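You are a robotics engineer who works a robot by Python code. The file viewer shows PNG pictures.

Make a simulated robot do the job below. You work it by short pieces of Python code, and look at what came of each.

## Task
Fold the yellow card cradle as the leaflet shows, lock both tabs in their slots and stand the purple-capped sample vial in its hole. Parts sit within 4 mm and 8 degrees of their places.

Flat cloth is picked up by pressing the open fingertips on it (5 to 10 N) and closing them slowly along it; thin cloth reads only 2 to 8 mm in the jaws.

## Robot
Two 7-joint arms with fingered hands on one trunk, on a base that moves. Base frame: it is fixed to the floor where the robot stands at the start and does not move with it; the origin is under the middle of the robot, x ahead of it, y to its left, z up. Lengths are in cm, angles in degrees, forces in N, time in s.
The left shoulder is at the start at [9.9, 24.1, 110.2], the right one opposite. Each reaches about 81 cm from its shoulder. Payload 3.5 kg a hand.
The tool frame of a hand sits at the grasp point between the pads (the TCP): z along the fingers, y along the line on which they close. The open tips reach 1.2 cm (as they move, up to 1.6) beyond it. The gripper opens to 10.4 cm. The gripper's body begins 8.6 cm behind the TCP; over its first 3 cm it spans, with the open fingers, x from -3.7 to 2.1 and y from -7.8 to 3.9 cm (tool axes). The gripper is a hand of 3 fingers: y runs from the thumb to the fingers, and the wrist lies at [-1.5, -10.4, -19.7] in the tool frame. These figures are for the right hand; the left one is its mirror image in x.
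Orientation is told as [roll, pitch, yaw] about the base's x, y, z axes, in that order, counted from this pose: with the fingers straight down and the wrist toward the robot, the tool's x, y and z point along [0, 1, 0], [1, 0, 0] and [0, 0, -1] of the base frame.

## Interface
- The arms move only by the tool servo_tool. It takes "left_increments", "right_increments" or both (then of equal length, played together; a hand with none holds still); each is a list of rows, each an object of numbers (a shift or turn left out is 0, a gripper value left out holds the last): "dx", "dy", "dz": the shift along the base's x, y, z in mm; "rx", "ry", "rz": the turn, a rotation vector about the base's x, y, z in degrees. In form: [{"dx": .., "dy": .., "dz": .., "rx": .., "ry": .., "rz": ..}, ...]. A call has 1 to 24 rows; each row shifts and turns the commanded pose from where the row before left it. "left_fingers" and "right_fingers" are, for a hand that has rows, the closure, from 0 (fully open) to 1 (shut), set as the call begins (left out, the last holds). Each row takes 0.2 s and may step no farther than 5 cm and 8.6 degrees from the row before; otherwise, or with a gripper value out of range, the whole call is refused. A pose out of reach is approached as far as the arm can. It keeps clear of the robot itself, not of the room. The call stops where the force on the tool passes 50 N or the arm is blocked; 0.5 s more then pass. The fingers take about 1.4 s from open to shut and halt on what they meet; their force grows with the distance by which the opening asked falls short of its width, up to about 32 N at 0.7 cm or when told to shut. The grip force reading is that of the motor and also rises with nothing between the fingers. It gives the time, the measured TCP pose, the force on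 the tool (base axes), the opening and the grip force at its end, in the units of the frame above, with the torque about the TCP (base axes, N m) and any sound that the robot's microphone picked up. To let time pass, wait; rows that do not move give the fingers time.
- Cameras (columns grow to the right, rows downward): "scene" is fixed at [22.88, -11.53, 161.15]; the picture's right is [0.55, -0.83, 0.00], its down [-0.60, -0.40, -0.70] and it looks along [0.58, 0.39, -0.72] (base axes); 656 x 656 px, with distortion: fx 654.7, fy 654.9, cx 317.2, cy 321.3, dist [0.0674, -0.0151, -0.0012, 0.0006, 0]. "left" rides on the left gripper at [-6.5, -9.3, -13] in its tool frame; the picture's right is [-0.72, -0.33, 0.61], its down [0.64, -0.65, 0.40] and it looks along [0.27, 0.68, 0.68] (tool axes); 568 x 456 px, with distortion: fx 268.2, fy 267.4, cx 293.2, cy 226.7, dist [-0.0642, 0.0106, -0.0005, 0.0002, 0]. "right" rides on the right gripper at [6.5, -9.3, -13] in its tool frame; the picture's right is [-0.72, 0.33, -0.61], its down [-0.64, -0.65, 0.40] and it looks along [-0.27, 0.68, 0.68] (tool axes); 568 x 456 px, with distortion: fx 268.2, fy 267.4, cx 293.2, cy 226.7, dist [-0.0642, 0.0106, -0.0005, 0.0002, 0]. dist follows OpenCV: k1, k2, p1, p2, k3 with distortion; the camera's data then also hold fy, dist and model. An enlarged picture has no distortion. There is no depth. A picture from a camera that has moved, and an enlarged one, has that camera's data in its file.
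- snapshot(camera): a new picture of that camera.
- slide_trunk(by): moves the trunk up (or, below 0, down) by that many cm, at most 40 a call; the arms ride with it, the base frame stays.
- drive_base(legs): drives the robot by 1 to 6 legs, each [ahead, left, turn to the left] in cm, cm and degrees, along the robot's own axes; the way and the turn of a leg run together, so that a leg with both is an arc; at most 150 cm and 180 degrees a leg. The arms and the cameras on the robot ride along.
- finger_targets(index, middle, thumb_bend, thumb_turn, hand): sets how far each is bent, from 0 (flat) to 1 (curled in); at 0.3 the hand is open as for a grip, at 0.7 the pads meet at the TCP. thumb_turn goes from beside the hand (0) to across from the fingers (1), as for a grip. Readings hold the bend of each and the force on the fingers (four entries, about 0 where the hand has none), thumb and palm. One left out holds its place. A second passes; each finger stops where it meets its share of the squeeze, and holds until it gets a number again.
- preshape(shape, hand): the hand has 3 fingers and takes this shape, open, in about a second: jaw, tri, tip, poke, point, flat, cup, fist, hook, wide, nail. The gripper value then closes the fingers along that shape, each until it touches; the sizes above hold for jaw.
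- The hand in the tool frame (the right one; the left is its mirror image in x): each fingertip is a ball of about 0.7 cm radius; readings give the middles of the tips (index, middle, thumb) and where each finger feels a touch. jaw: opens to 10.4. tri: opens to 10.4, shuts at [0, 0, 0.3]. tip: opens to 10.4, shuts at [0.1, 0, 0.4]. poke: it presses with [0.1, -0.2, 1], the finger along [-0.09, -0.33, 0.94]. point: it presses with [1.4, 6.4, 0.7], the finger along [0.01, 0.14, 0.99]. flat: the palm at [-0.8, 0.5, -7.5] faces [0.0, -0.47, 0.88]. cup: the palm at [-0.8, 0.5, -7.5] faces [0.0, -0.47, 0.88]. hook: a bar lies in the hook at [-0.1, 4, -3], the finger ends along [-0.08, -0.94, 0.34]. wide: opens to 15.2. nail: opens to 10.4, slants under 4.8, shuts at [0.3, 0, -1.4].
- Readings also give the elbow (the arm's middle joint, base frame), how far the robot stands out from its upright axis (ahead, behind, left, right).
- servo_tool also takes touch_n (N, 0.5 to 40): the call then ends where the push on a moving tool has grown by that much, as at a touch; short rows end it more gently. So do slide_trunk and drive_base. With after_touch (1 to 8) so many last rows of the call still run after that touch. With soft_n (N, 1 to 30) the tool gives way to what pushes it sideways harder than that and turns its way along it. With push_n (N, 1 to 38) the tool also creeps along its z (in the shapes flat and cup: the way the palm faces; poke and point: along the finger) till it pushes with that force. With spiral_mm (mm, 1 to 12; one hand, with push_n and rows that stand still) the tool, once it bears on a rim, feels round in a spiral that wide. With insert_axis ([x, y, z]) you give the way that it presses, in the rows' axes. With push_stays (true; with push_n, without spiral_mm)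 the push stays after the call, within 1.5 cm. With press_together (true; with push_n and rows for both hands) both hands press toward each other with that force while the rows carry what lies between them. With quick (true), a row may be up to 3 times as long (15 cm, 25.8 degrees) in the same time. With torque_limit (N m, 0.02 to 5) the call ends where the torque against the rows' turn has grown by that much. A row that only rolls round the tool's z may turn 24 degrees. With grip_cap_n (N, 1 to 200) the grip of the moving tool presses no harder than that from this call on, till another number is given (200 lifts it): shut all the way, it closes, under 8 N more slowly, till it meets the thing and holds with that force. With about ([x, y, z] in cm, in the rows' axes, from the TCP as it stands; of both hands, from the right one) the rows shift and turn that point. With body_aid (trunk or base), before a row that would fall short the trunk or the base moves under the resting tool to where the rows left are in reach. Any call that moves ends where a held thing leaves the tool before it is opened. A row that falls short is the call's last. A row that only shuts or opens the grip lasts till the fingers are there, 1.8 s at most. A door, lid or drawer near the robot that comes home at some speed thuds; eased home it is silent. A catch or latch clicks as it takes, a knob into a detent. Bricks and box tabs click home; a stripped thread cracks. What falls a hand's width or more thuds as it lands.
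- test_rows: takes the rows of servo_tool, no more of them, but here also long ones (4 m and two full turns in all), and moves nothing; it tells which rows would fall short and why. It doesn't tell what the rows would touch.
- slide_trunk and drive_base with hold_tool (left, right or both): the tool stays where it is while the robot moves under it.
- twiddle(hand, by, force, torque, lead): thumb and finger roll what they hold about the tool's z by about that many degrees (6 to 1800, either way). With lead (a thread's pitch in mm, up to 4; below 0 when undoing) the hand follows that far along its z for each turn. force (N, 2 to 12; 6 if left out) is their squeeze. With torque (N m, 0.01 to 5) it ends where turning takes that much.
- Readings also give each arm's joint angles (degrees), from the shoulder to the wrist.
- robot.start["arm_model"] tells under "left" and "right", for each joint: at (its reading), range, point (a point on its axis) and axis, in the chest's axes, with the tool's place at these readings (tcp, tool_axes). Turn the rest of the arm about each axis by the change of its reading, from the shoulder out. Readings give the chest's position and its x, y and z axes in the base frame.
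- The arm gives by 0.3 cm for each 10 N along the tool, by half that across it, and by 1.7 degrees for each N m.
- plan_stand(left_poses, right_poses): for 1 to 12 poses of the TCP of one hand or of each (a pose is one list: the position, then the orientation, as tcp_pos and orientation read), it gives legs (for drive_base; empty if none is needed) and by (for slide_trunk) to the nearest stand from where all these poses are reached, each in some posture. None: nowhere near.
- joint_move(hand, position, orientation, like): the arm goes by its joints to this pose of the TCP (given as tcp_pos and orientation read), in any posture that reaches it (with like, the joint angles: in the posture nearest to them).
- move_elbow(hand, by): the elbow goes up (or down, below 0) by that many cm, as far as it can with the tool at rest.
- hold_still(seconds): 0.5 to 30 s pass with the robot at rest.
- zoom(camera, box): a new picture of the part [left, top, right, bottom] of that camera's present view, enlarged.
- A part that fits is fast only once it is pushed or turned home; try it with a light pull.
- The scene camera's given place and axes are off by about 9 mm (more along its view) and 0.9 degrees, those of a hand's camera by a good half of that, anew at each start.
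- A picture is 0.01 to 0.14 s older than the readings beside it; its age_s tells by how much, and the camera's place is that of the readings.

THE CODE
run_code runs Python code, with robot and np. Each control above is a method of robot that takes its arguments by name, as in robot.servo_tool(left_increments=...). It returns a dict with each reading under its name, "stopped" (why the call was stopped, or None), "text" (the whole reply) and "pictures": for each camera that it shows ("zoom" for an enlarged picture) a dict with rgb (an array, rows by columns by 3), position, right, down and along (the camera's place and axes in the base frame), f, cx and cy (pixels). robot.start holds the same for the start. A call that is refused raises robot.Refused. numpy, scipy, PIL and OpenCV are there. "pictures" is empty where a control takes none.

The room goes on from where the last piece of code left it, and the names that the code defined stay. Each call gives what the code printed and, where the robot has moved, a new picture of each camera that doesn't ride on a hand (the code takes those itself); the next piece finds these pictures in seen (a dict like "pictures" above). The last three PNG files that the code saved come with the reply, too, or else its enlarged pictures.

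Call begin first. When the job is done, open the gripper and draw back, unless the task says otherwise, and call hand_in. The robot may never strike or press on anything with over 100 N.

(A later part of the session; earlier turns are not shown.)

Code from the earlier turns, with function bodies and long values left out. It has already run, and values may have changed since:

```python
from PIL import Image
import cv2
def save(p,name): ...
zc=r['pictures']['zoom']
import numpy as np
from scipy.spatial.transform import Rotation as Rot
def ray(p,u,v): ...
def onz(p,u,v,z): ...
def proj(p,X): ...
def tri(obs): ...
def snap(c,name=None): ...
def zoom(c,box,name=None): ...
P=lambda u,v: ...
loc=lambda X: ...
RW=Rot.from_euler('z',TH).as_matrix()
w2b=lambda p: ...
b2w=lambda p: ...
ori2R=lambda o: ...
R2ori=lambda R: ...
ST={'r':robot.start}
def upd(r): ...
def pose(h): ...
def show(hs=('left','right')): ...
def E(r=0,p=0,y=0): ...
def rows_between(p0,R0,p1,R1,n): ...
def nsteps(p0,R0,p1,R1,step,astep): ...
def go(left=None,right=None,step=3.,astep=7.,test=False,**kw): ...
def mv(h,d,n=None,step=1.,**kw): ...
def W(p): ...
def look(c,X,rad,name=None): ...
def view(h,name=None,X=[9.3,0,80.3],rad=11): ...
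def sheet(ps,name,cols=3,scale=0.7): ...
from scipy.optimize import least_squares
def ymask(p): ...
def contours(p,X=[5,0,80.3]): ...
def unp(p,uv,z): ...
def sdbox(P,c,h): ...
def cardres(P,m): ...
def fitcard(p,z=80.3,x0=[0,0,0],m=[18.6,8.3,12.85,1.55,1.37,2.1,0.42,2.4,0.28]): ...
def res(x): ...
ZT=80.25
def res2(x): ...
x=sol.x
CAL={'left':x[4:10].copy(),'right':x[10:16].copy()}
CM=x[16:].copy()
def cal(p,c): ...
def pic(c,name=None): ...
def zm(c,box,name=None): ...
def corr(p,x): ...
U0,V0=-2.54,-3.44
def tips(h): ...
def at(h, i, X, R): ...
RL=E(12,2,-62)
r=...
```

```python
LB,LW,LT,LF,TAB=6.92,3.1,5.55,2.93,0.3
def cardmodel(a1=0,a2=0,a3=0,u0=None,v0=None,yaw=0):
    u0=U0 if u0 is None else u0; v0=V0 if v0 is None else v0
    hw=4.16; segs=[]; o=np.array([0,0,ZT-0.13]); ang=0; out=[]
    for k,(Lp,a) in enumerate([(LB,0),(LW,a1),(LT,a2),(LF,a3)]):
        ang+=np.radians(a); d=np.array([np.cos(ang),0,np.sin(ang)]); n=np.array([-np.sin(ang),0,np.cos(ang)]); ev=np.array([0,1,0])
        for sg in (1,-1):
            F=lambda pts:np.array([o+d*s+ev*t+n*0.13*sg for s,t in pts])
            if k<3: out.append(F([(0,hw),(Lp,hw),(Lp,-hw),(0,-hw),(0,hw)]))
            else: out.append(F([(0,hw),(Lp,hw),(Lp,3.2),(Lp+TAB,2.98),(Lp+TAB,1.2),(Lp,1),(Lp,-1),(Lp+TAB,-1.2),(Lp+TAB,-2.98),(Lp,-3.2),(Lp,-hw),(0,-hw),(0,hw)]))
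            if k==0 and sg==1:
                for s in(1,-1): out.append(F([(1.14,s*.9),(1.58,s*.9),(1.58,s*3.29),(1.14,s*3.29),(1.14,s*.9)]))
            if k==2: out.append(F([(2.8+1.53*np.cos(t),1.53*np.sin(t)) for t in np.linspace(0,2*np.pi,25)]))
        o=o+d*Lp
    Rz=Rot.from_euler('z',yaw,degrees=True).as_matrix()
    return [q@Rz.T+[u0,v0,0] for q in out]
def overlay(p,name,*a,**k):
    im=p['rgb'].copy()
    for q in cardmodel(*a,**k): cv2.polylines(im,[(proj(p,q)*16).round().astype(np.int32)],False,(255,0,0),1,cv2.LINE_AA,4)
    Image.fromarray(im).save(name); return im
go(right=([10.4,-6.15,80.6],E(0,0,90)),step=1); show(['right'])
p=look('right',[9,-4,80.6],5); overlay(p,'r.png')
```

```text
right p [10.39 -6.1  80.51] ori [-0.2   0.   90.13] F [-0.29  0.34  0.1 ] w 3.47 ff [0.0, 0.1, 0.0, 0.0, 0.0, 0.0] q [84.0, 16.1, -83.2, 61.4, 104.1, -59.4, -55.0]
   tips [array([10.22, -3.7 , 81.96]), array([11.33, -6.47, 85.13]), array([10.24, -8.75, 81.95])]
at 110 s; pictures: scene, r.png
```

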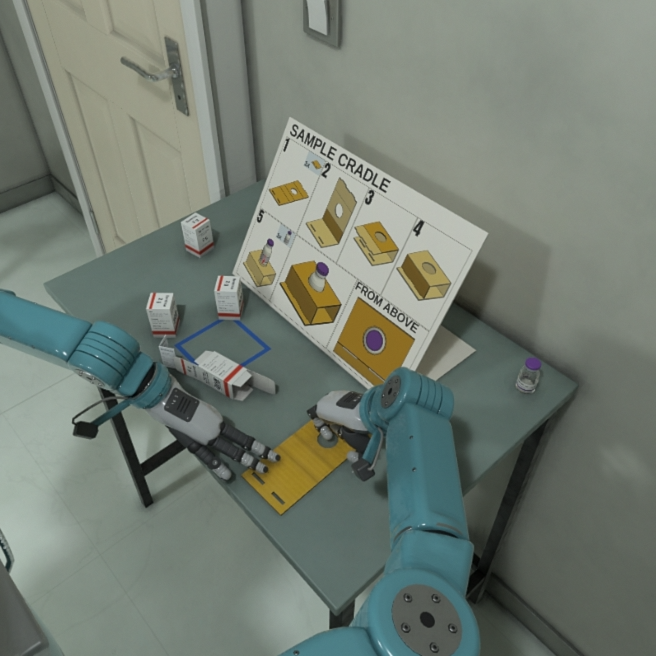

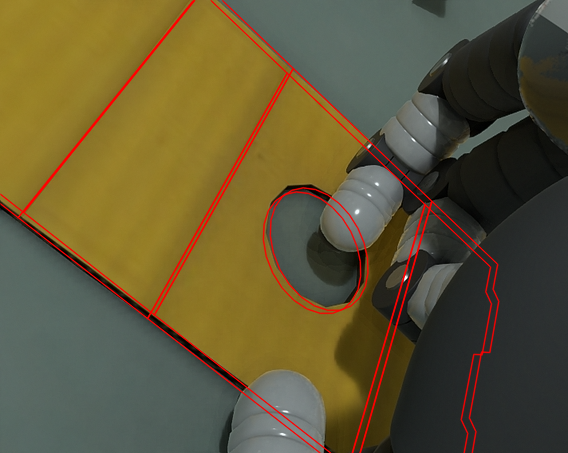

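```python
r=mv('right',[0,0,-1.5],n=15,touch_n=2.5); show(['right']); print(r.get('right_touch'))
look('right',[10.3,-6.2,80.6],3.5,'z1.png')
r=mv('right',[0,0,0],n=6,push_n=3,grip_cap_n=5,right_fingers=1.0); show(); print(r.get('right_touch'),r['right_grip_force'])
look('right',[10.3,-6.2,80.6],3.5,'z2.png');
```

```text
STOPPED: stopped in row 14 (right hand): the force on the tool changed by as much as was asked; the commanded pose now lies on the row's line, as far along as the tool got
right p [10.36 -6.51 79.27] ori [-0.2  -0.1  90.13] F [-0.18  0.68 -1.2 ] w 3.56 ff [0.0, 0.0, 0.1, 0.0, 0.0, 0.0] q [82.8, 15.7, -83.0, 60.2, 103.7, -58.9, -56.3]
   tips [array([10.19, -3.96, 80.66]), array([11.31, -6.89, 83.89]), array([10.21, -9.17, 80.7 ])]
None
left p [-2.98  8.16 78.73] ori [ 12.1    0.5  -61.87] F [-0.69  1.06  8.1 ] w 0.0 ff [2.6, 5.0, 0.0, 0.0, 0.0, 0.0] q [55.4, 50.3, -67.9, 126.4, 42.2, -59.6, 7.5]
   tips [array([ 0.06, -1.11, 80.74]), array([ 2.57, -0.85, 80.82]), array([-4.67,  0.77, 82.46])]
right p [10.4  -6.47 79.29] ori [-0.1   0.   90.03] F [0.36 0.2  2.3 ] w 2.16 ff [6.6, 0.0, 0.0, 0.0, 6.2, 0.0] q [82.8, 15.6, -82.9, 60.1, 103.7, -58.9, -56.3]
   tips [array([10.21, -4.7 , 80.71]), array([11.27, -6.78, 84.98]), array([10.06, -8.5 , 80.78])]
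[[0.55, 1.42, -0.72], None, [-0.12, -1.37, -0.69]] 5.1
at 116 s; pictures: scene, z1.png, z2.png
```

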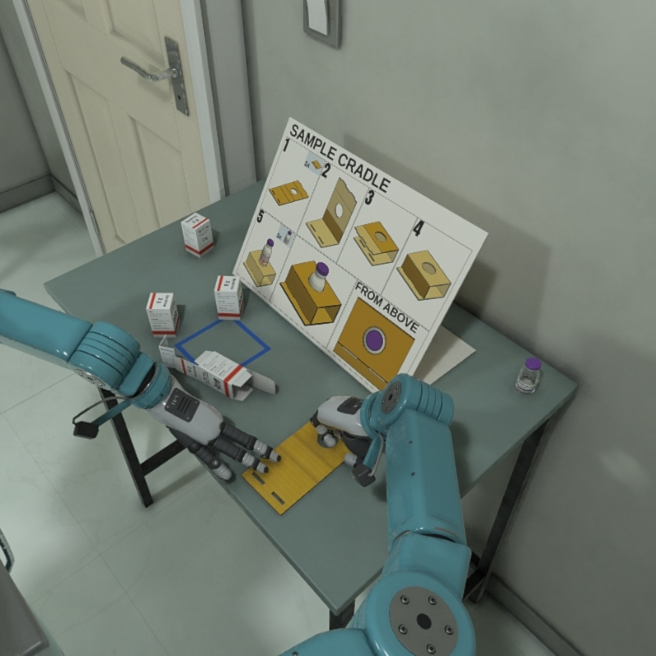

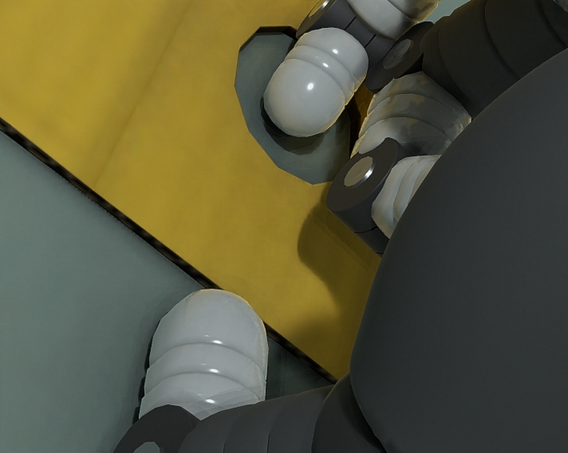

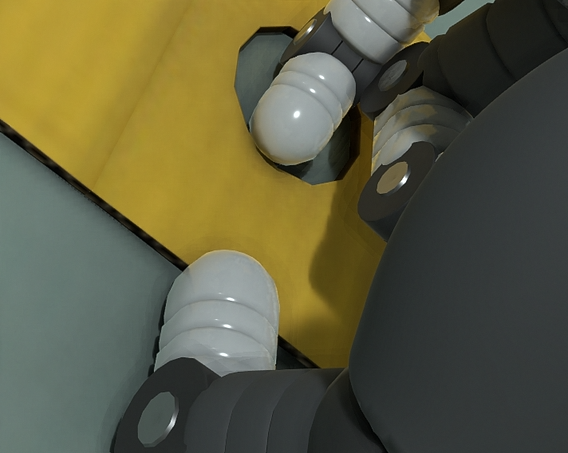

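```python
def arc(h,C,deg,n,shift=(0,0,0),**kw):
    p,R=pose(h); ab=RW@(np.array(C,float)-p); rv=RW@np.array([0,-deg/n,0]); d=RW@np.array(shift,float)*10/n
    rows=[dict(dx=float(d[0]),dy=float(d[1]),dz=float(d[2]),rx=float(rv[0]),ry=float(rv[1]),rz=float(rv[2])) for _ in range(n)]
    return upd(robot.servo_tool(**{h+'_increments':rows},about=[float(a) for a in ab],**kw))
H1=[U0+LB,-6.5,80.13]
r=arc('right',H1,12,8); r=upd(robot.hold_still(seconds=0.6)); show(); print(r.get('right_touch'),r['right_grip_force'])
p=look('right',[9,-4,81],6,'z1.png'); p=look('left',[6,-4,82],8,'z2.png')
```

```text
left p [-3.03  8.22 78.94] ori [ 12.1    0.8  -61.77] F [ 0.03 -0.92  6.2 ] w 0.0 ff [4.4, 2.9, 0.0, 0.0, 0.0, 0.1] q [55.6, 50.3, -67.8, 126.5, 42.6, -59.7, 7.5]
   tips [array([ 0.05, -0.99, 80.83]), array([ 2.58, -0.85, 80.9 ]), array([-4.71,  0.8 , 82.64])]
right p [10.42 -6.29 80.52] ori [-12.     0.1   90.23] F [-0.35  0.94 -1.7 ] w 2.13 ff [5.2, 0.0, 0.0, 0.0, 4.6, 0.1] q [83.6, 22.5, -85.8, 76.6, 91.8, -48.3, -47.4]
   tips [array([ 9.91, -4.51, 81.77]), array([10.1 , -6.59, 86.27]), array([ 9.78, -8.32, 81.91])]
[[0.55, 1.34, -0.73], None, [-0.13, -1.44, -0.67]] 5.6
at 119 s; pictures: scene, z1.png, z2.png
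```

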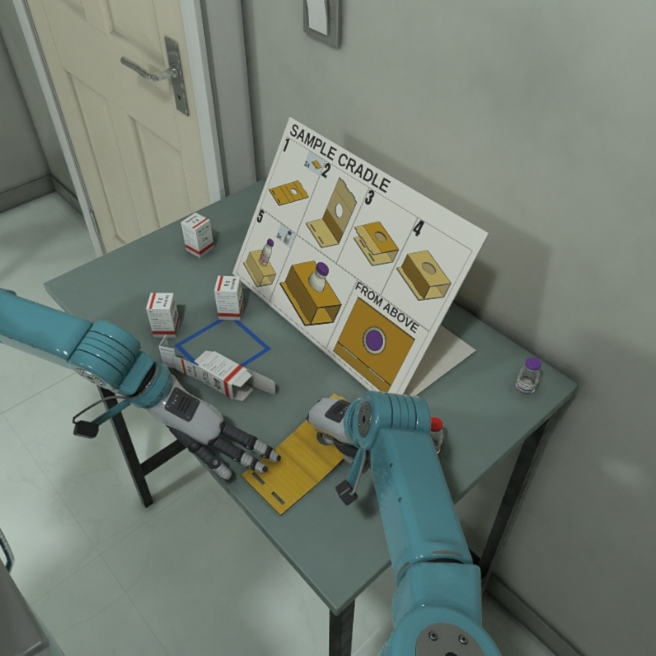

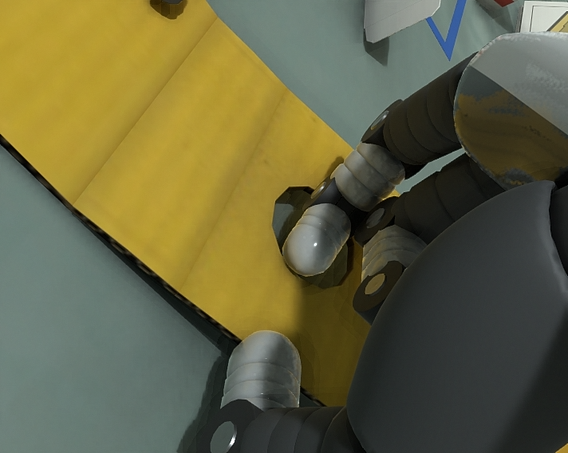

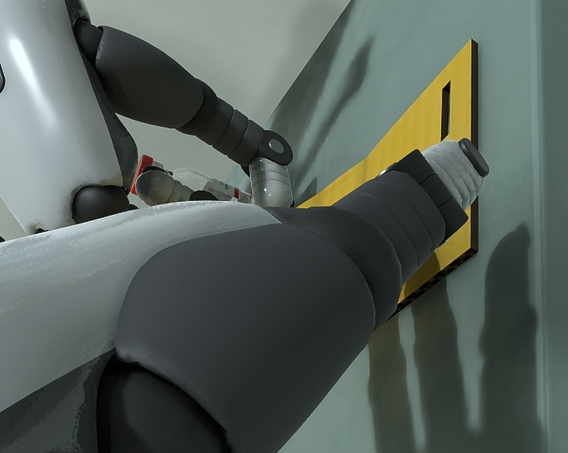

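```python
for k in range(2):
    r=arc('right',H1,12,8); r=upd(robot.hold_still(seconds=1.0)); show(); print(r.get('right_touch'),r['right_grip_force'])
p=look('right',[6,-4,82],8); overlay(p,'z1.png',35); p=look('scene',[6,-4,82],11,'z2.png')
```

```text
left p [-2.95  8.08 78.86] ori [ 12.1    0.6  -61.87] F [-0.5  -0.85  8.  ] w 0.0 ff [3.6, 4.2, 0.0, 0.0, 0.1, 0.0] q [55.4, 50.3, -67.7, 126.5, 42.3, -59.5, 7.5]
   tips [array([ 0.24, -1.02, 80.74]), array([ 2.64, -0.83, 80.79]), array([-4.64,  0.68, 82.58])]
right p [10.19 -6.32 81.72] ori [-23.9   -0.2   89.93] F [-0.2   0.77  0.  ] w 2.13 ff [5.0, 0.0, 0.0, 0.1, 5.0, 0.0] q [84.8, 28.0, -89.7, 90.4, 73.7, -39.4, -34.1]
   tips [array([ 9.47, -4.65, 82.8 ]), array([ 8.69, -6.65, 87.28]), array([ 9.27, -8.36, 82.94])]
[[0.52, 1.22, -0.66], None, [-0.1, -1.46, -0.65]] 4.8
left p [-2.88  8.07 78.82] ori [ 12.1    0.7  -61.87] F [-0.28 -1.31  6.7 ] w 9.57 ff [1.9, 4.9, 0.0, 0.0, 0.0, 0.0] q [55.4, 50.2, -67.8, 126.4, 42.3, -59.7, 7.4]
   tips [array([ 0.11, -1.27, 80.94]), array([ 2.74, -0.99, 80.86]), array([-4.57,  0.67, 82.53])]
right p [ 9.7  -6.39 83.03] ori [-35.7   -0.3   89.73] F [ 1.92 -0.22 -0.7 ] w 2.02 ff [5.2, 0.0, 0.0, 0.0, 4.9, 0.1] q [81.4, 31.5, -88.5, 101.0, 49.6, -38.3, -20.5]
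   tips [array([ 8.65, -4.56, 83.89]), array([ 7.09, -6.71, 88.16]), array([ 8.57, -8.33, 84.08])]
[[0.6, 1.38, -0.54], None, [-0.19, -1.44, -0.68]] 4.4
at 125 s; pictures: scene, z1.png, z2.png
```

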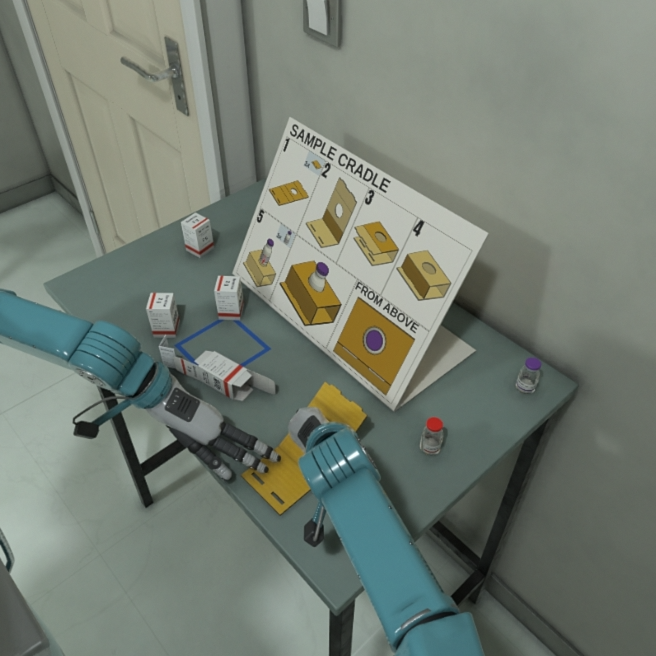

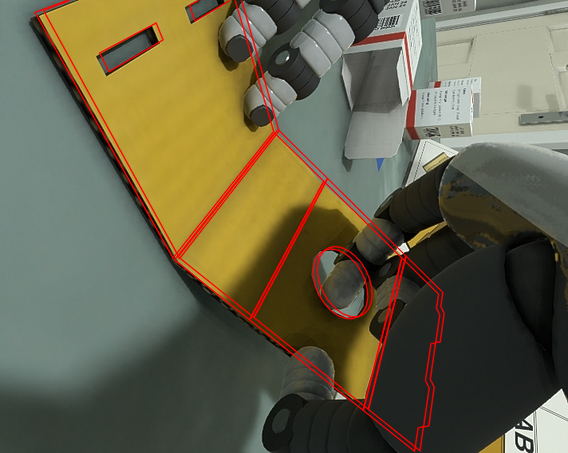

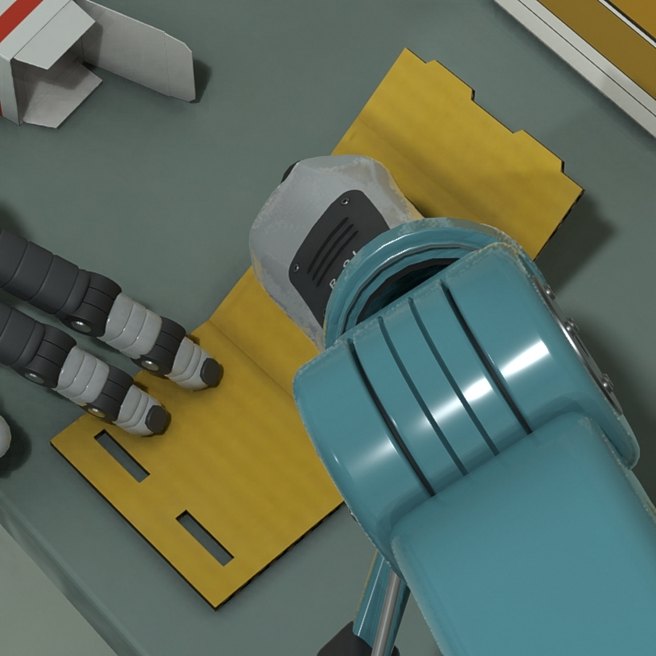

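```python
for k in range(2):
    r=arc('right',H1,15,10); r=upd(robot.hold_still(seconds=1.0)); show(); print(r.get('right_touch'),r['right_grip_force'])
    if r['stopped']: break
p=look('right',[4,-4,84],8); overlay(p,'z1.png',65); p=look('scene',[3,-6,83],16,'z2.png')
```

```text
left p [-2.87  8.18 78.96] ori [ 12.     0.7  -61.77] F [-0.21 -1.19  7.3 ] w 9.59 ff [2.1, 5.3, 0.0, 0.0, 0.1, 0.0] q [55.4, 50.3, -67.7, 126.5, 42.3, -59.6, 7.5]
   tips [array([ 0.17, -1.1 , 80.99]), array([ 2.75, -0.86, 80.87]), array([-4.54,  0.77, 82.68])]
right p [ 9.   -6.36 84.28] ori [-50.9    0.1   89.63] F [ 0.82  0.83 -0.3 ] w 2.02 ff [5.0, 0.0, 0.1, 0.0, 4.9, 0.0] q [71.8, 34.1, -83.7, 111.0, 20.7, -42.0, -12.1]
   tips [array([ 7.77, -4.52, 84.82]), array([ 5.14, -6.64, 88.55]), array([ 7.71, -8.23, 85.08])]
[[0.61, 1.4, -0.62], None, [-0.08, -1.38, -0.74]] 4.6
left p [-2.91  8.29 78.71] ori [ 12.1    0.8  -61.87] F [-0.83  0.82  6.1 ] w 9.62 ff [1.4, 5.5, 0.0, 0.1, 0.0, 0.1] q [55.4, 50.2, -67.7, 126.6, 42.2, -59.9, 7.6]
   tips [array([ 0.17, -1.02, 80.84]), array([ 2.75, -0.82, 80.6 ]), array([-4.6 ,  0.88, 82.41])]
right p [ 7.63 -6.31 85.31] ori [-66.    -0.1   89.73] F [ 1.65 -0.4   0.  ] w 2.01 ff [4.8, 0.0, 0.1, 0.1, 5.7, 0.1] q [61.3, 35.2, -81.2, 116.6, -6.2, -42.8, -7.7]
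   tips [array([ 6.3 , -4.47, 85.52]), array([ 2.79, -6.6 , 88.43]), array([ 6.18, -8.18, 85.74])]
[[0.53, 1.4, -0.58], None, [-0.17, -1.3, -0.61]] 5.0
at 132 s; pictures: scene, z1.png, z2.png
```

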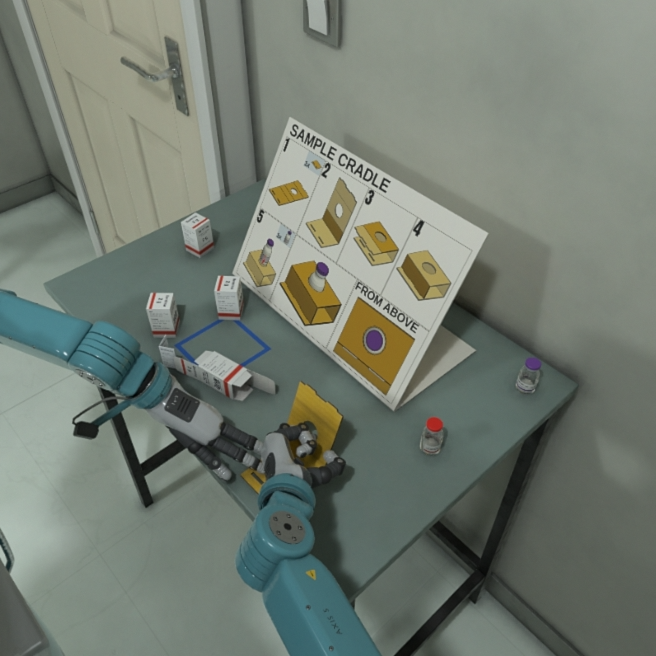

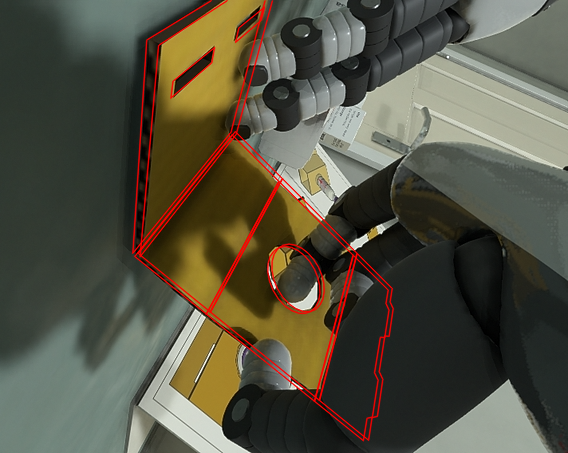

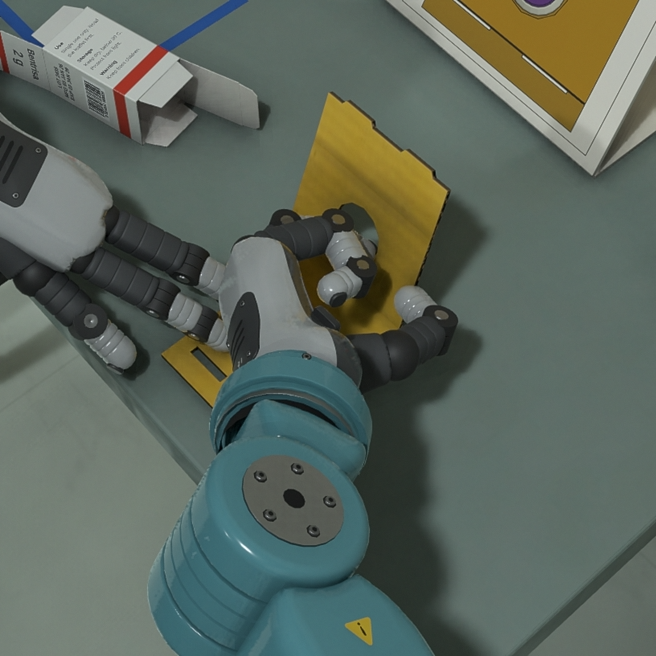

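```python
r=mv('right',[0,0,0],n=5,right_fingers=0.66); show(['right'])
p,R=pose('right'); go(right=(p-R[:,2]*3,None),step=0.6); show()
pr=look('right',[4,-4,84],8); overlay(pr,'z1.png',50); ps=look('scene',[5,-4,84],10,'z2.png')
```

```text
right p [ 7.68 -6.24 85.42] ori [-66.     0.    89.83] F [ 0.68  0.18 -0.4 ] w 3.53 ff [0.0, 0.0, 0.0, 0.1, 0.0, 0.0] q [61.5, 35.1, -81.2, 116.5, -6.1, -42.9, -7.9]
   tips [array([ 6.38, -3.72, 85.9 ]), array([ 3.67, -6.64, 88.12]), array([ 6.25, -8.89, 85.91])]
left p [-3.03  8.13 78.89] ori [ 12.     0.9  -61.87] F [-0.42  0.82  6.3 ] w 0.01 ff [2.2, 4.7, 0.1, 0.0, 0.1, 0.1] q [55.4, 50.2, -67.7, 126.4, 42.4, -59.8, 7.4]
   tips [array([ 0.06, -1.19, 81.01]), array([ 2.59, -0.97, 80.99]), array([-4.71,  0.71, 82.59])]
right p [ 4.83 -6.3  86.53] ori [-66.     0.    89.83] F [ 0.46 -0.19 -0.7 ] w 3.57 ff [0.0, 0.0, 0.1, 0.0, 0.1, 0.0] q [60.1, 36.3, -81.2, 123.2, -6.9, -48.2, -8.4]
   tips [array([ 3.53, -3.77, 87.01]), array([ 0.82, -6.69, 89.23]), array([ 3.4 , -8.94, 87.02])]
at 135 s; pictures: scene, z1.png, z2.png
```

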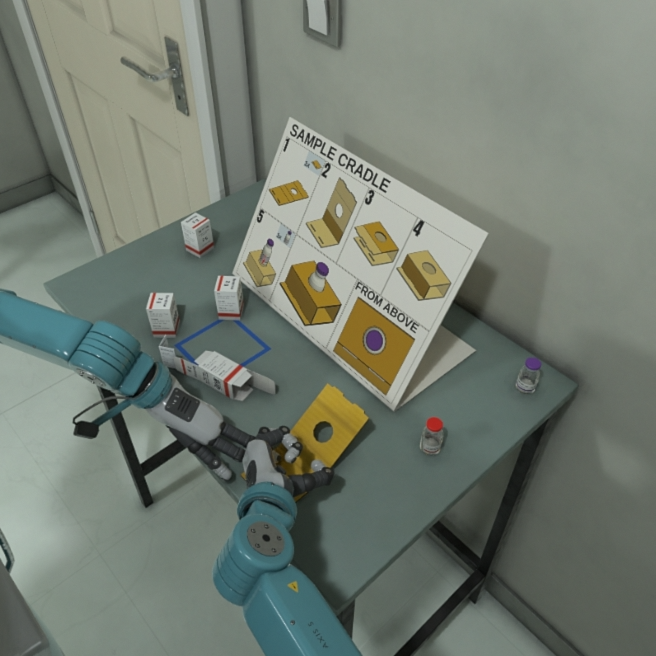

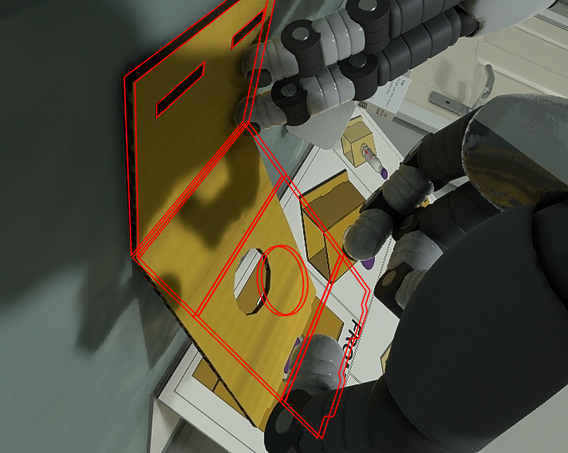

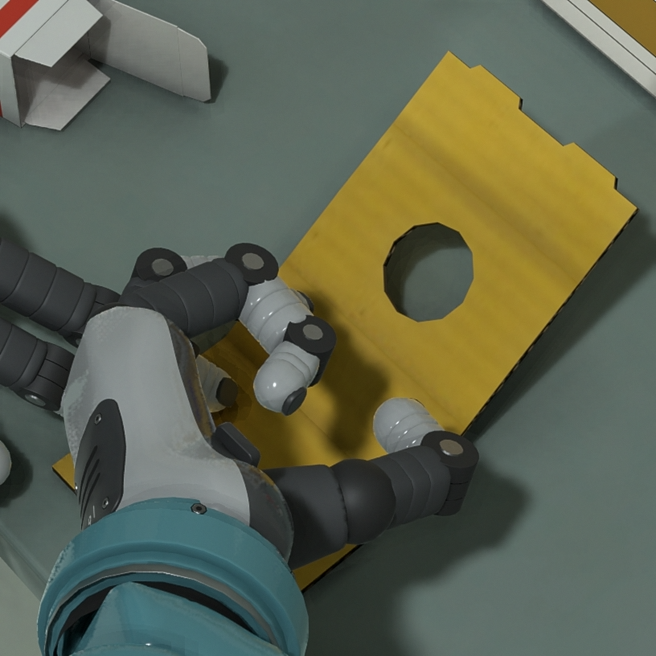

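```python
zcw=W(zc); zcw['R']=np.eye(3); zcw['pts']=np.vstack(contours(zcw))
def rs(y):
    q=corr(zcw,y); c,s=np.cos(x[2]),np.sin(x[2])
    return np.concatenate([cardres((unp(q,zcw['pts'],ZT)[:,:2]-x[:2])@np.array([[c,-s],[s,c]]),CM),y*0.1])
s_=least_squares(rs,np.zeros(6),loss='soft_l1',f_scale=0.1); CS=s_.x; print(CS,np.sqrt(np.mean(s_.fun**2)))
def cal(p,c):
    q=W(p); q['hand']=c
    if c in CAL: q['tcp'],q['R']=pose(c); return corr(q,CAL[c])
    q['R']=np.eye(3); return corr(q,CS)
ps=look('scene',[5,-4,84],10)
ims=[]
for a in (30,35,40): ims+=[overlay(ps,'t.png',a)]
for a in (30,35,40): ims+=[overlay(pr,'t.png',a)]
sheet(ims,'s.png',3,0.8)
```

```text
[-0.4   1.08 -0.92  0.38 -0.13 -1.12] 0.013614193959677353
at 135 s; pictures: t.png, s.png
```

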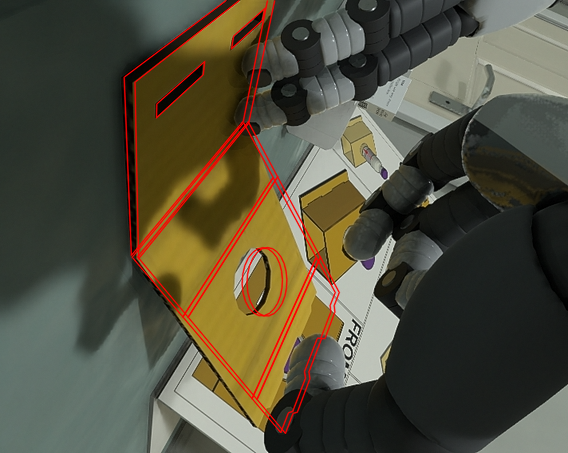

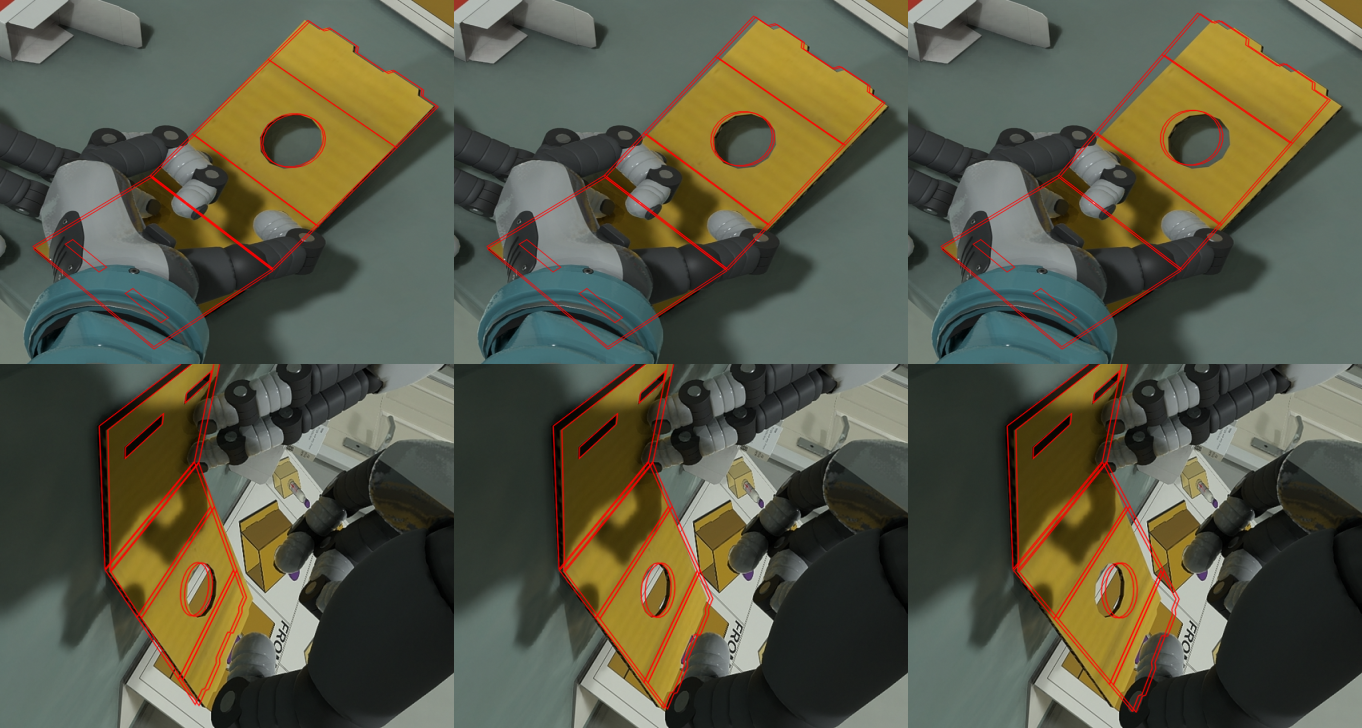

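```python
p,R=pose('right'); go(right=(p+[-1,-2,7],None),step=2)
go(right=([12,-5,96],E(0,0,15))); 
upd(robot.preshape(shape='hook',hand='right')); upd(robot.hold_still(seconds=0.6)); show(); print(ST['r']['right_fingertips'])
def chain(a1,a2,a3,k,s,off):
    o=np.array([U0+LB,ZT-0.13]); ang=0
    for j,(Lp,a) in enumerate([(LW,a1),(LT,a2),(LF,a3)],1):
        ang+=np.radians(a); d=np.array([np.cos(ang),np.sin(ang)]); n=np.array([np.sin(ang),-np.cos(ang)])
        if j==k: return o+d*s+n*off
        o=o+d*Lp
def path(h,poses,test=False,step=1.,astep=5.,**kw):
    p0,R0=pose(h); rows=[]
    for p1,R1 in poses:
        rows+=rows_between(p0,R0,p1,R1,1 if test else nsteps(p0,R0,p1,R1,step,astep)); p0,R0=np.array(p1,float),R1
    if test: return robot.test_rows(**{h+'_increments':rows})['text']
    for i in range(0,len(rows),24):
        r=upd(robot.servo_tool(**{h+'_increments':rows[i:i+24]},**kw))
        if r['stopped']: break
    return r
def hookpose(a1,a2,a3,off=0.85,s=1.6,v=None):
    q=chain(a1,a2,a3,3,s,off); th=a1+a2+a3
    return at('right',0,[q[0],V0+0.8 if v is None else v,q[1]],E(0,np.interp(th,[32,150],[5,-30]),10))
PP=[hookpose(32,0,0,1.5),hookpose(48,12,3),hookpose(65,23,5)]+[hookpose(a,23,5) for a in (80,95,110,120)]
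for q in PP: print(q[0],q[0]+q[1]@np.array(ST['r']['right_fingertips'][0]))
print(path('right',PP,test=True))
look('left',[12,-3,98],9,'z1.png');
```

```text
left p [-2.86  8.11 78.75] ori [ 12.1    0.7  -61.97] F [ 0.37 -1.04  7.3 ] w 0.01 ff [2.2, 5.0, 0.1, 0.1, 0.1, 0.0] q [55.3, 50.2, -67.7, 126.5, 42.2, -59.7, 7.5]
   tips [array([ 0.18, -1.16, 80.8 ]), array([ 2.77, -0.97, 80.67]), array([-4.56,  0.71, 82.46])]
right p [12.11 -4.96 95.95] ori [ 0.2  -0.1  15.13] F [ 0.48  0.54 -1.1 ] w 4.01 ff [0.0, 0.1, 0.1, 0.0, 0.0, 0.0] q [79.3, 9.4, -54.3, 90.9, 36.8, -94.3, 43.7]
   tips [array([15.05, -3.3 , 97.63]), array([15.96, -5.05, 96.94]), array([ 15.5 ,   1.07, 100.16])]
[[0.84, 3.28, -1.67], [-1.09, 3.7, -0.99], [4.95, 4.86, -4.18]]
[10.65 -4.06 82.9 ] [13.87 -2.64 84.28]
[ 7.76 -4.01 86.36] [10.71 -2.64 88.27]
[ 4.02 -3.96 87.75] [ 6.65 -2.64 90.12]
[ 1.55 -3.92 87.78] [ 3.98 -2.64 90.37]
[-0.89 -3.89 87.14] [ 1.35 -2.64 89.91]
[-3.1  -3.85 85.84] [-1.09 -2.64 88.79]
[-4.37 -3.82 84.65] [-2.51 -2.64 87.71]
every row is in reach
right fingertips at the last pose, as now bent (base frame): [[57.3, 22.1, 87.7], [57.9, 20.1, 87.3], [57.8, 26.1, 90.7]]
at 143 s; pictures: scene, z1.png
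```

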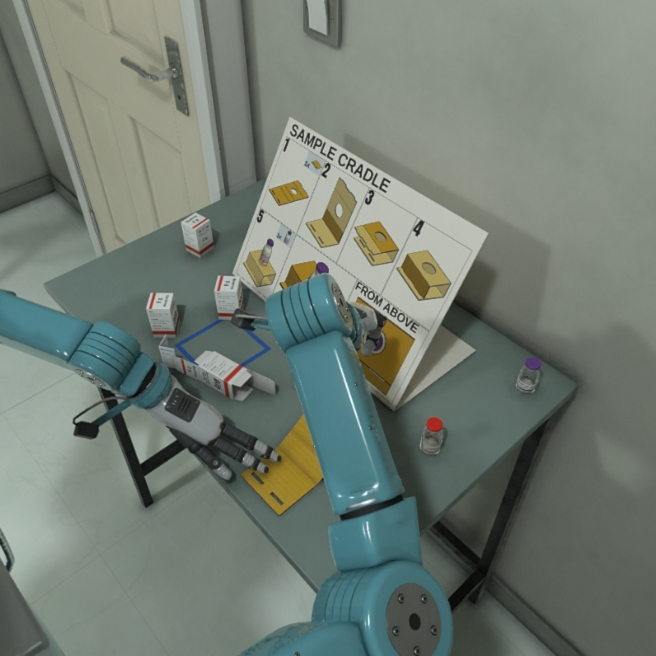

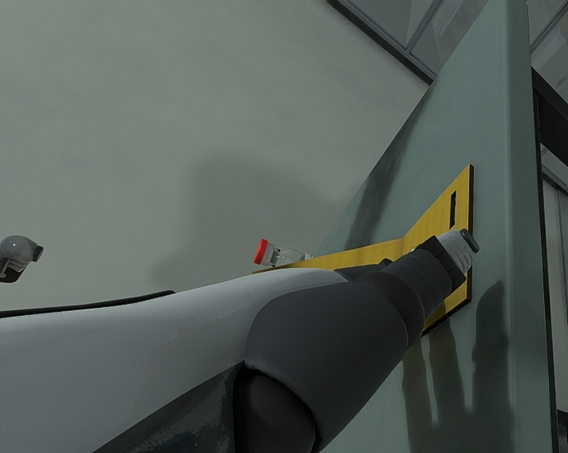

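```python
R=PP[0][1]
path('right',[at('right',0,[16,V0+0.8,90],R),at('right',0,[16,V0+0.8,84.2],R)],step=1.5,touch_n=5); show(['right'])
look('right',[14,-3,85],5,'z1.png')
if not ST['r']['stopped']:
    path('right',[PP[0]],step=0.5,touch_n=5); show(['right'])
    look('right',[12,-3,85],7,'z2.png')
```

```text
right p [12.66 -4.06 82.69] ori [-0.2   5.    9.93] F [-0.58 -0.15 -0.8 ] w 4.01 ff [0.1, 0.1, 0.0, 0.1, 0.0, 0.0] q [69.9, 6.3, -61.2, 78.8, 29.3, -83.3, 47.5]
   tips [array([15.87, -2.64, 84.06]), array([16.56, -4.48, 83.36]), array([16.93,  1.72, 86.41])]
right p [10.6  -4.03 83.03] ori [0.3  5.2  9.93] F [-0.27 -0.17  0.2 ] w 4.01 ff [0.0, 0.0, 0.1, 0.0, 0.1, 0.0] q [68.2, 7.8, -61.2, 84.9, 28.7, -86.4, 49.9]
   tips [array([13.83, -2.62, 84.4 ]), array([14.51, -4.46, 83.67]), array([14.9 ,  1.72, 86.78])]
at 151 s; pictures: scene, z1.png, z2.png
```

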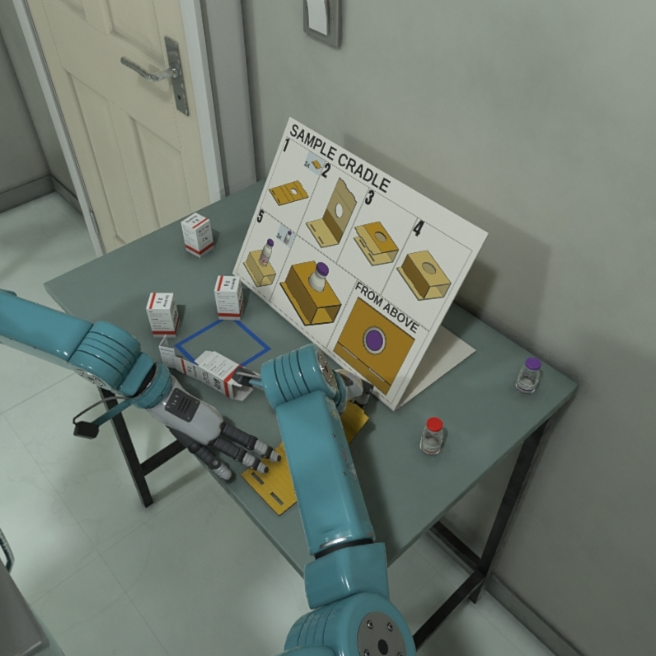

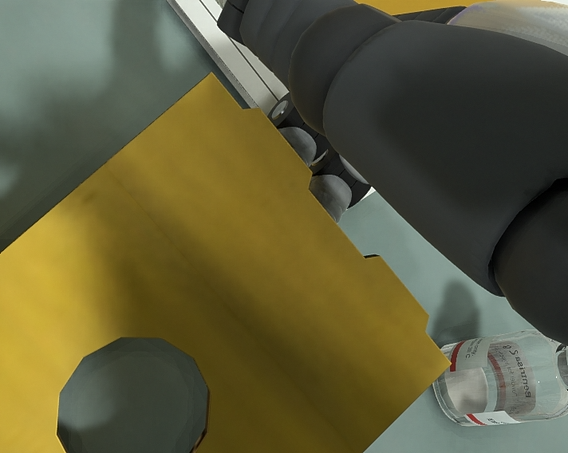

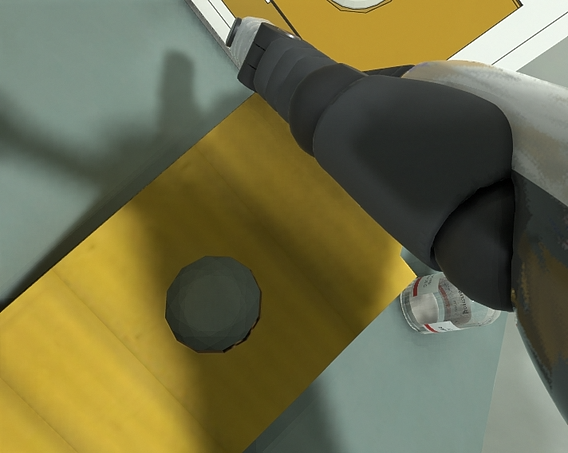

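```python
PP=[hookpose(32,0,0,0.9),hookpose(40,6,1.5),hookpose(48,12,3),hookpose(57,17,4),hookpose(65,23,5),hookpose(73,23,5),hookpose(80,23,5)]
path('right',PP,step=0.6,touch_n=6); r=upd(robot.hold_still(seconds=0.6)); show(); print(r.get('right_touch'))
pr=look('right',[3,-3,85],9); overlay(pr,'z1.png',80,23,5); pl=look('left',[3,-3,85],9); overlay(pl,'z2.png',80,23,5)
```

```text
left p [-3.07  8.14 78.85] ori [ 12.1    0.7  -61.97] F [-1.17  0.52  6.7 ] w 9.6 ff [1.2, 6.5, 0.0, 0.0, 0.0, 0.0] q [55.4, 50.3, -67.7, 126.6, 42.3, -59.8, 7.5]
   tips [array([ 0.01, -1.13, 80.95]), array([ 2.52, -0.95, 80.88]), array([-4.77,  0.74, 82.56])]
right p [ 1.69 -3.8  87.78] ori [ -0.1  -17.9   10.03] F [ 0.39 -0.31  0.  ] w 3.98 ff [0.4, 0.0, 0.1, 0.0, 0.0, 0.0] q [60.4, 16.3, -71.3, 122.7, 2.7, -97.6, 66.6]
   tips [array([ 4.18, -2.55, 90.3 ]), array([ 5.05, -4.31, 89.86]), array([ 4.12,  1.67, 93.24])]
[[0.89, 2.69, -1.7], None, None]
at 156 s; pictures: scene, z1.png, z2.png
```

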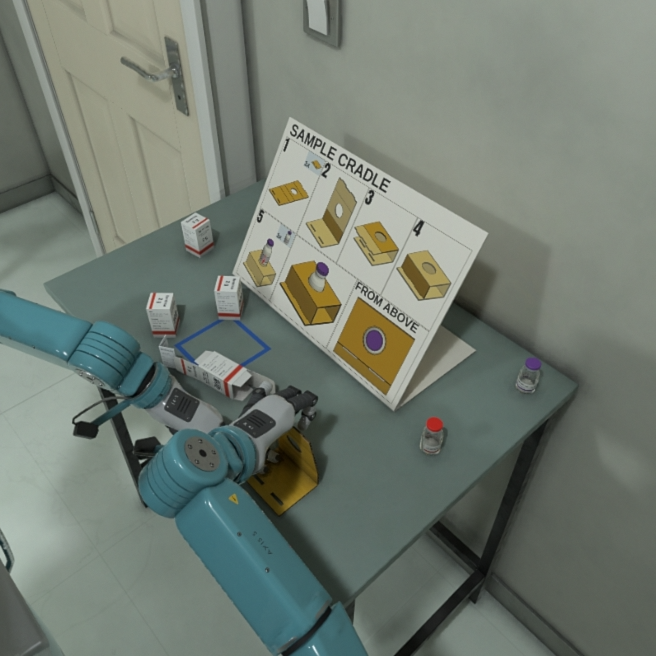

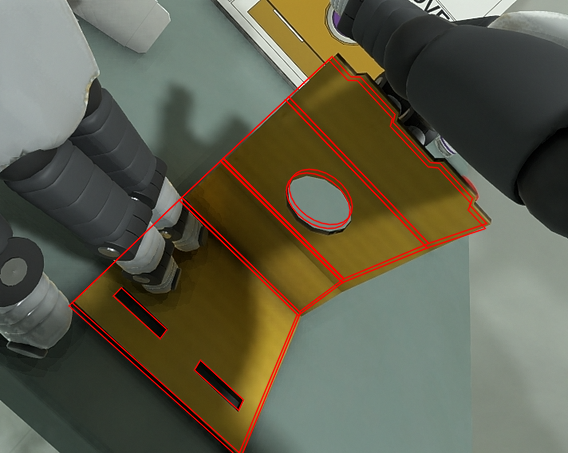

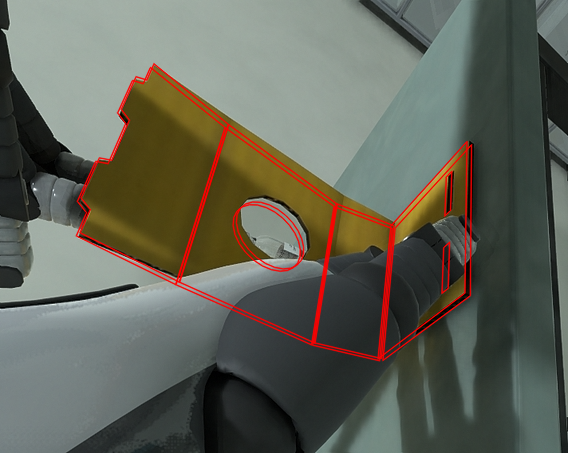

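```python
PP=[hookpose(a,23,5,off=0.7) for a in (88,96,104,112,120)]
path('right',PP,step=0.6,touch_n=6); r=upd(robot.hold_still(seconds=1.0)); show(); print(r.get('right_touch'))
pr=look('right',[1,-3,84],8); overlay(pr,'z1.png',120,23,5); pl=look('left',[1,-3,84],8); overlay(pl,'z2.png',120,23,5)
```

```text
left p [-2.95  8.14 78.79] ori [ 12.1    0.5  -61.97] F [-1.38  0.16  7.3 ] w 9.6 ff [3.5, 10.2, 0.1, 0.1, 0.1, 0.0] q [55.0, 50.3, -67.7, 126.4, 42.1, -59.2, 7.3]
   tips [array([ 0.15, -1.15, 80.74]), array([ 2.56, -0.99, 80.74]), array([-4.66,  0.75, 82.52])]
right p [-4.51 -3.81 84.7 ] ori [ -0.3  -28.9    9.93] F [0.87 0.23 1.6 ] w 3.98 ff [1.6, 0.1, 0.1, 0.0, 0.0, 0.0] q [52.3, 18.8, -87.1, 130.3, -23.1, -99.5, 74.8]
   tips [array([-2.68, -2.64, 87.75]), array([-1.61, -4.41, 87.36]), array([-3.16,  1.47, 90.69])]
[[1.17, 2.84, -1.06], None, None]
at 161 s; pictures: scene, z1.png, z2.png
```

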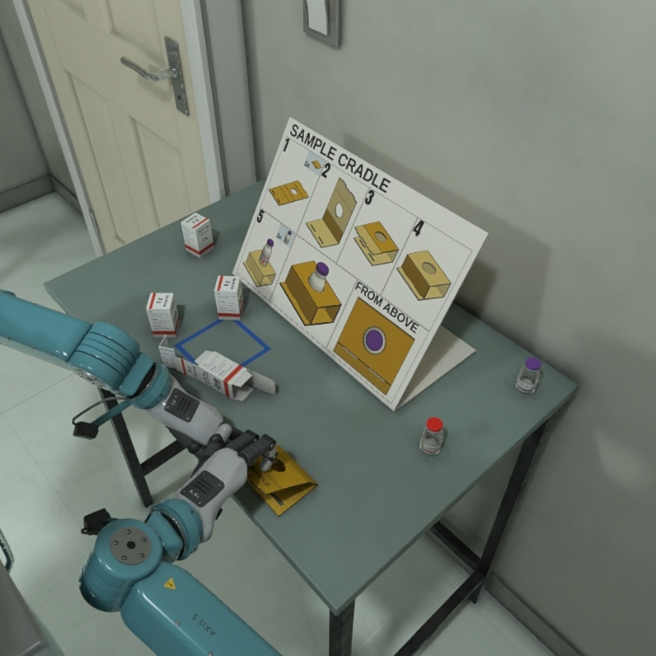

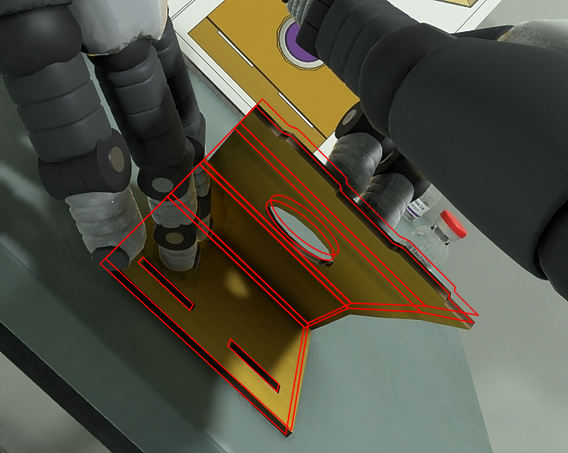

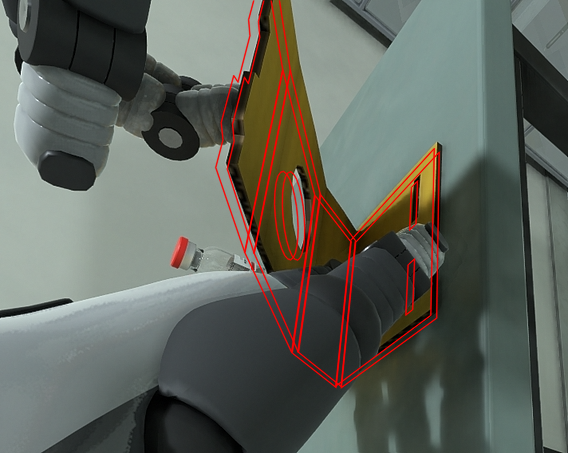

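```python
def onv(p,u,v,vv):
    o,w=ray(p,u,v); X=o+w*(vv-o[1])/w[1]; return X[[0,2]]
def angs(P):
    d=np.diff(np.array(P),axis=0); a=np.degrees(np.unwrap(np.arctan2(d[:,1],d[:,0]))); return np.linalg.norm(d,axis=1),a
P=[onv(pr,*q,V0-4.16) for q in [(306,328),(350,314),(420,322),(473,328)]]; print(np.array(P),angs(P))
PP=[hookpose(a,23,5,off=0.8) for a in (112,100,88)]+[hookpose(85,10,2,off=0.8),hookpose(80,0,0,off=0.9),hookpose(68,0,0,off=1.0)]
path('right',PP,step=0.8); r=upd(robot.hold_still(seconds=1.0)); show(); print(r.get('right_touch'))
pr=look('right',[3,-3,85],9); overlay(pr,'z1.png',87,5,0); pl=look('left',[3,-3,85],9); overlay(pl,'z2.png',87,5,0)
```

```text
[[ 4.06 80.18]
 [ 2.03 82.87]
 [-2.22 85.95]
 [-4.42 87.55]] (array([3.37, 5.25, 2.72]), array([127.06, 144.05, 144.01]))
left p [-2.93  8.14 78.82] ori [ 12.1    0.6  -61.97] F [-0.53 -0.76  7.2 ] w 9.6 ff [2.3, 5.2, 0.0, 0.0, 0.1, 0.0] q [55.2, 50.2, -67.6, 126.5, 42.3, -59.7, 7.4]
   tips [array([ 0.09, -1.15, 80.9 ]), array([ 2.58, -0.99, 80.75]), array([-4.64,  0.74, 82.54])]
right p [ 6.21 -4.01 87.11] ori [ 0.4  -6.1  10.03] F [-0.73  0.43  0.1 ] w 3.99 ff [0.1, 0.0, 0.0, 0.1, 0.0, 0.1] q [65.2, 13.3, -63.5, 107.5, 19.2, -93.4, 59.1]
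   tips [array([ 9.09, -2.66, 89.24]), array([ 9.93, -4.47, 88.48]), array([ 9.68,  1.6 , 91.82])]
None
at 166 s; pictures: scene, z1.png, z2.png
```

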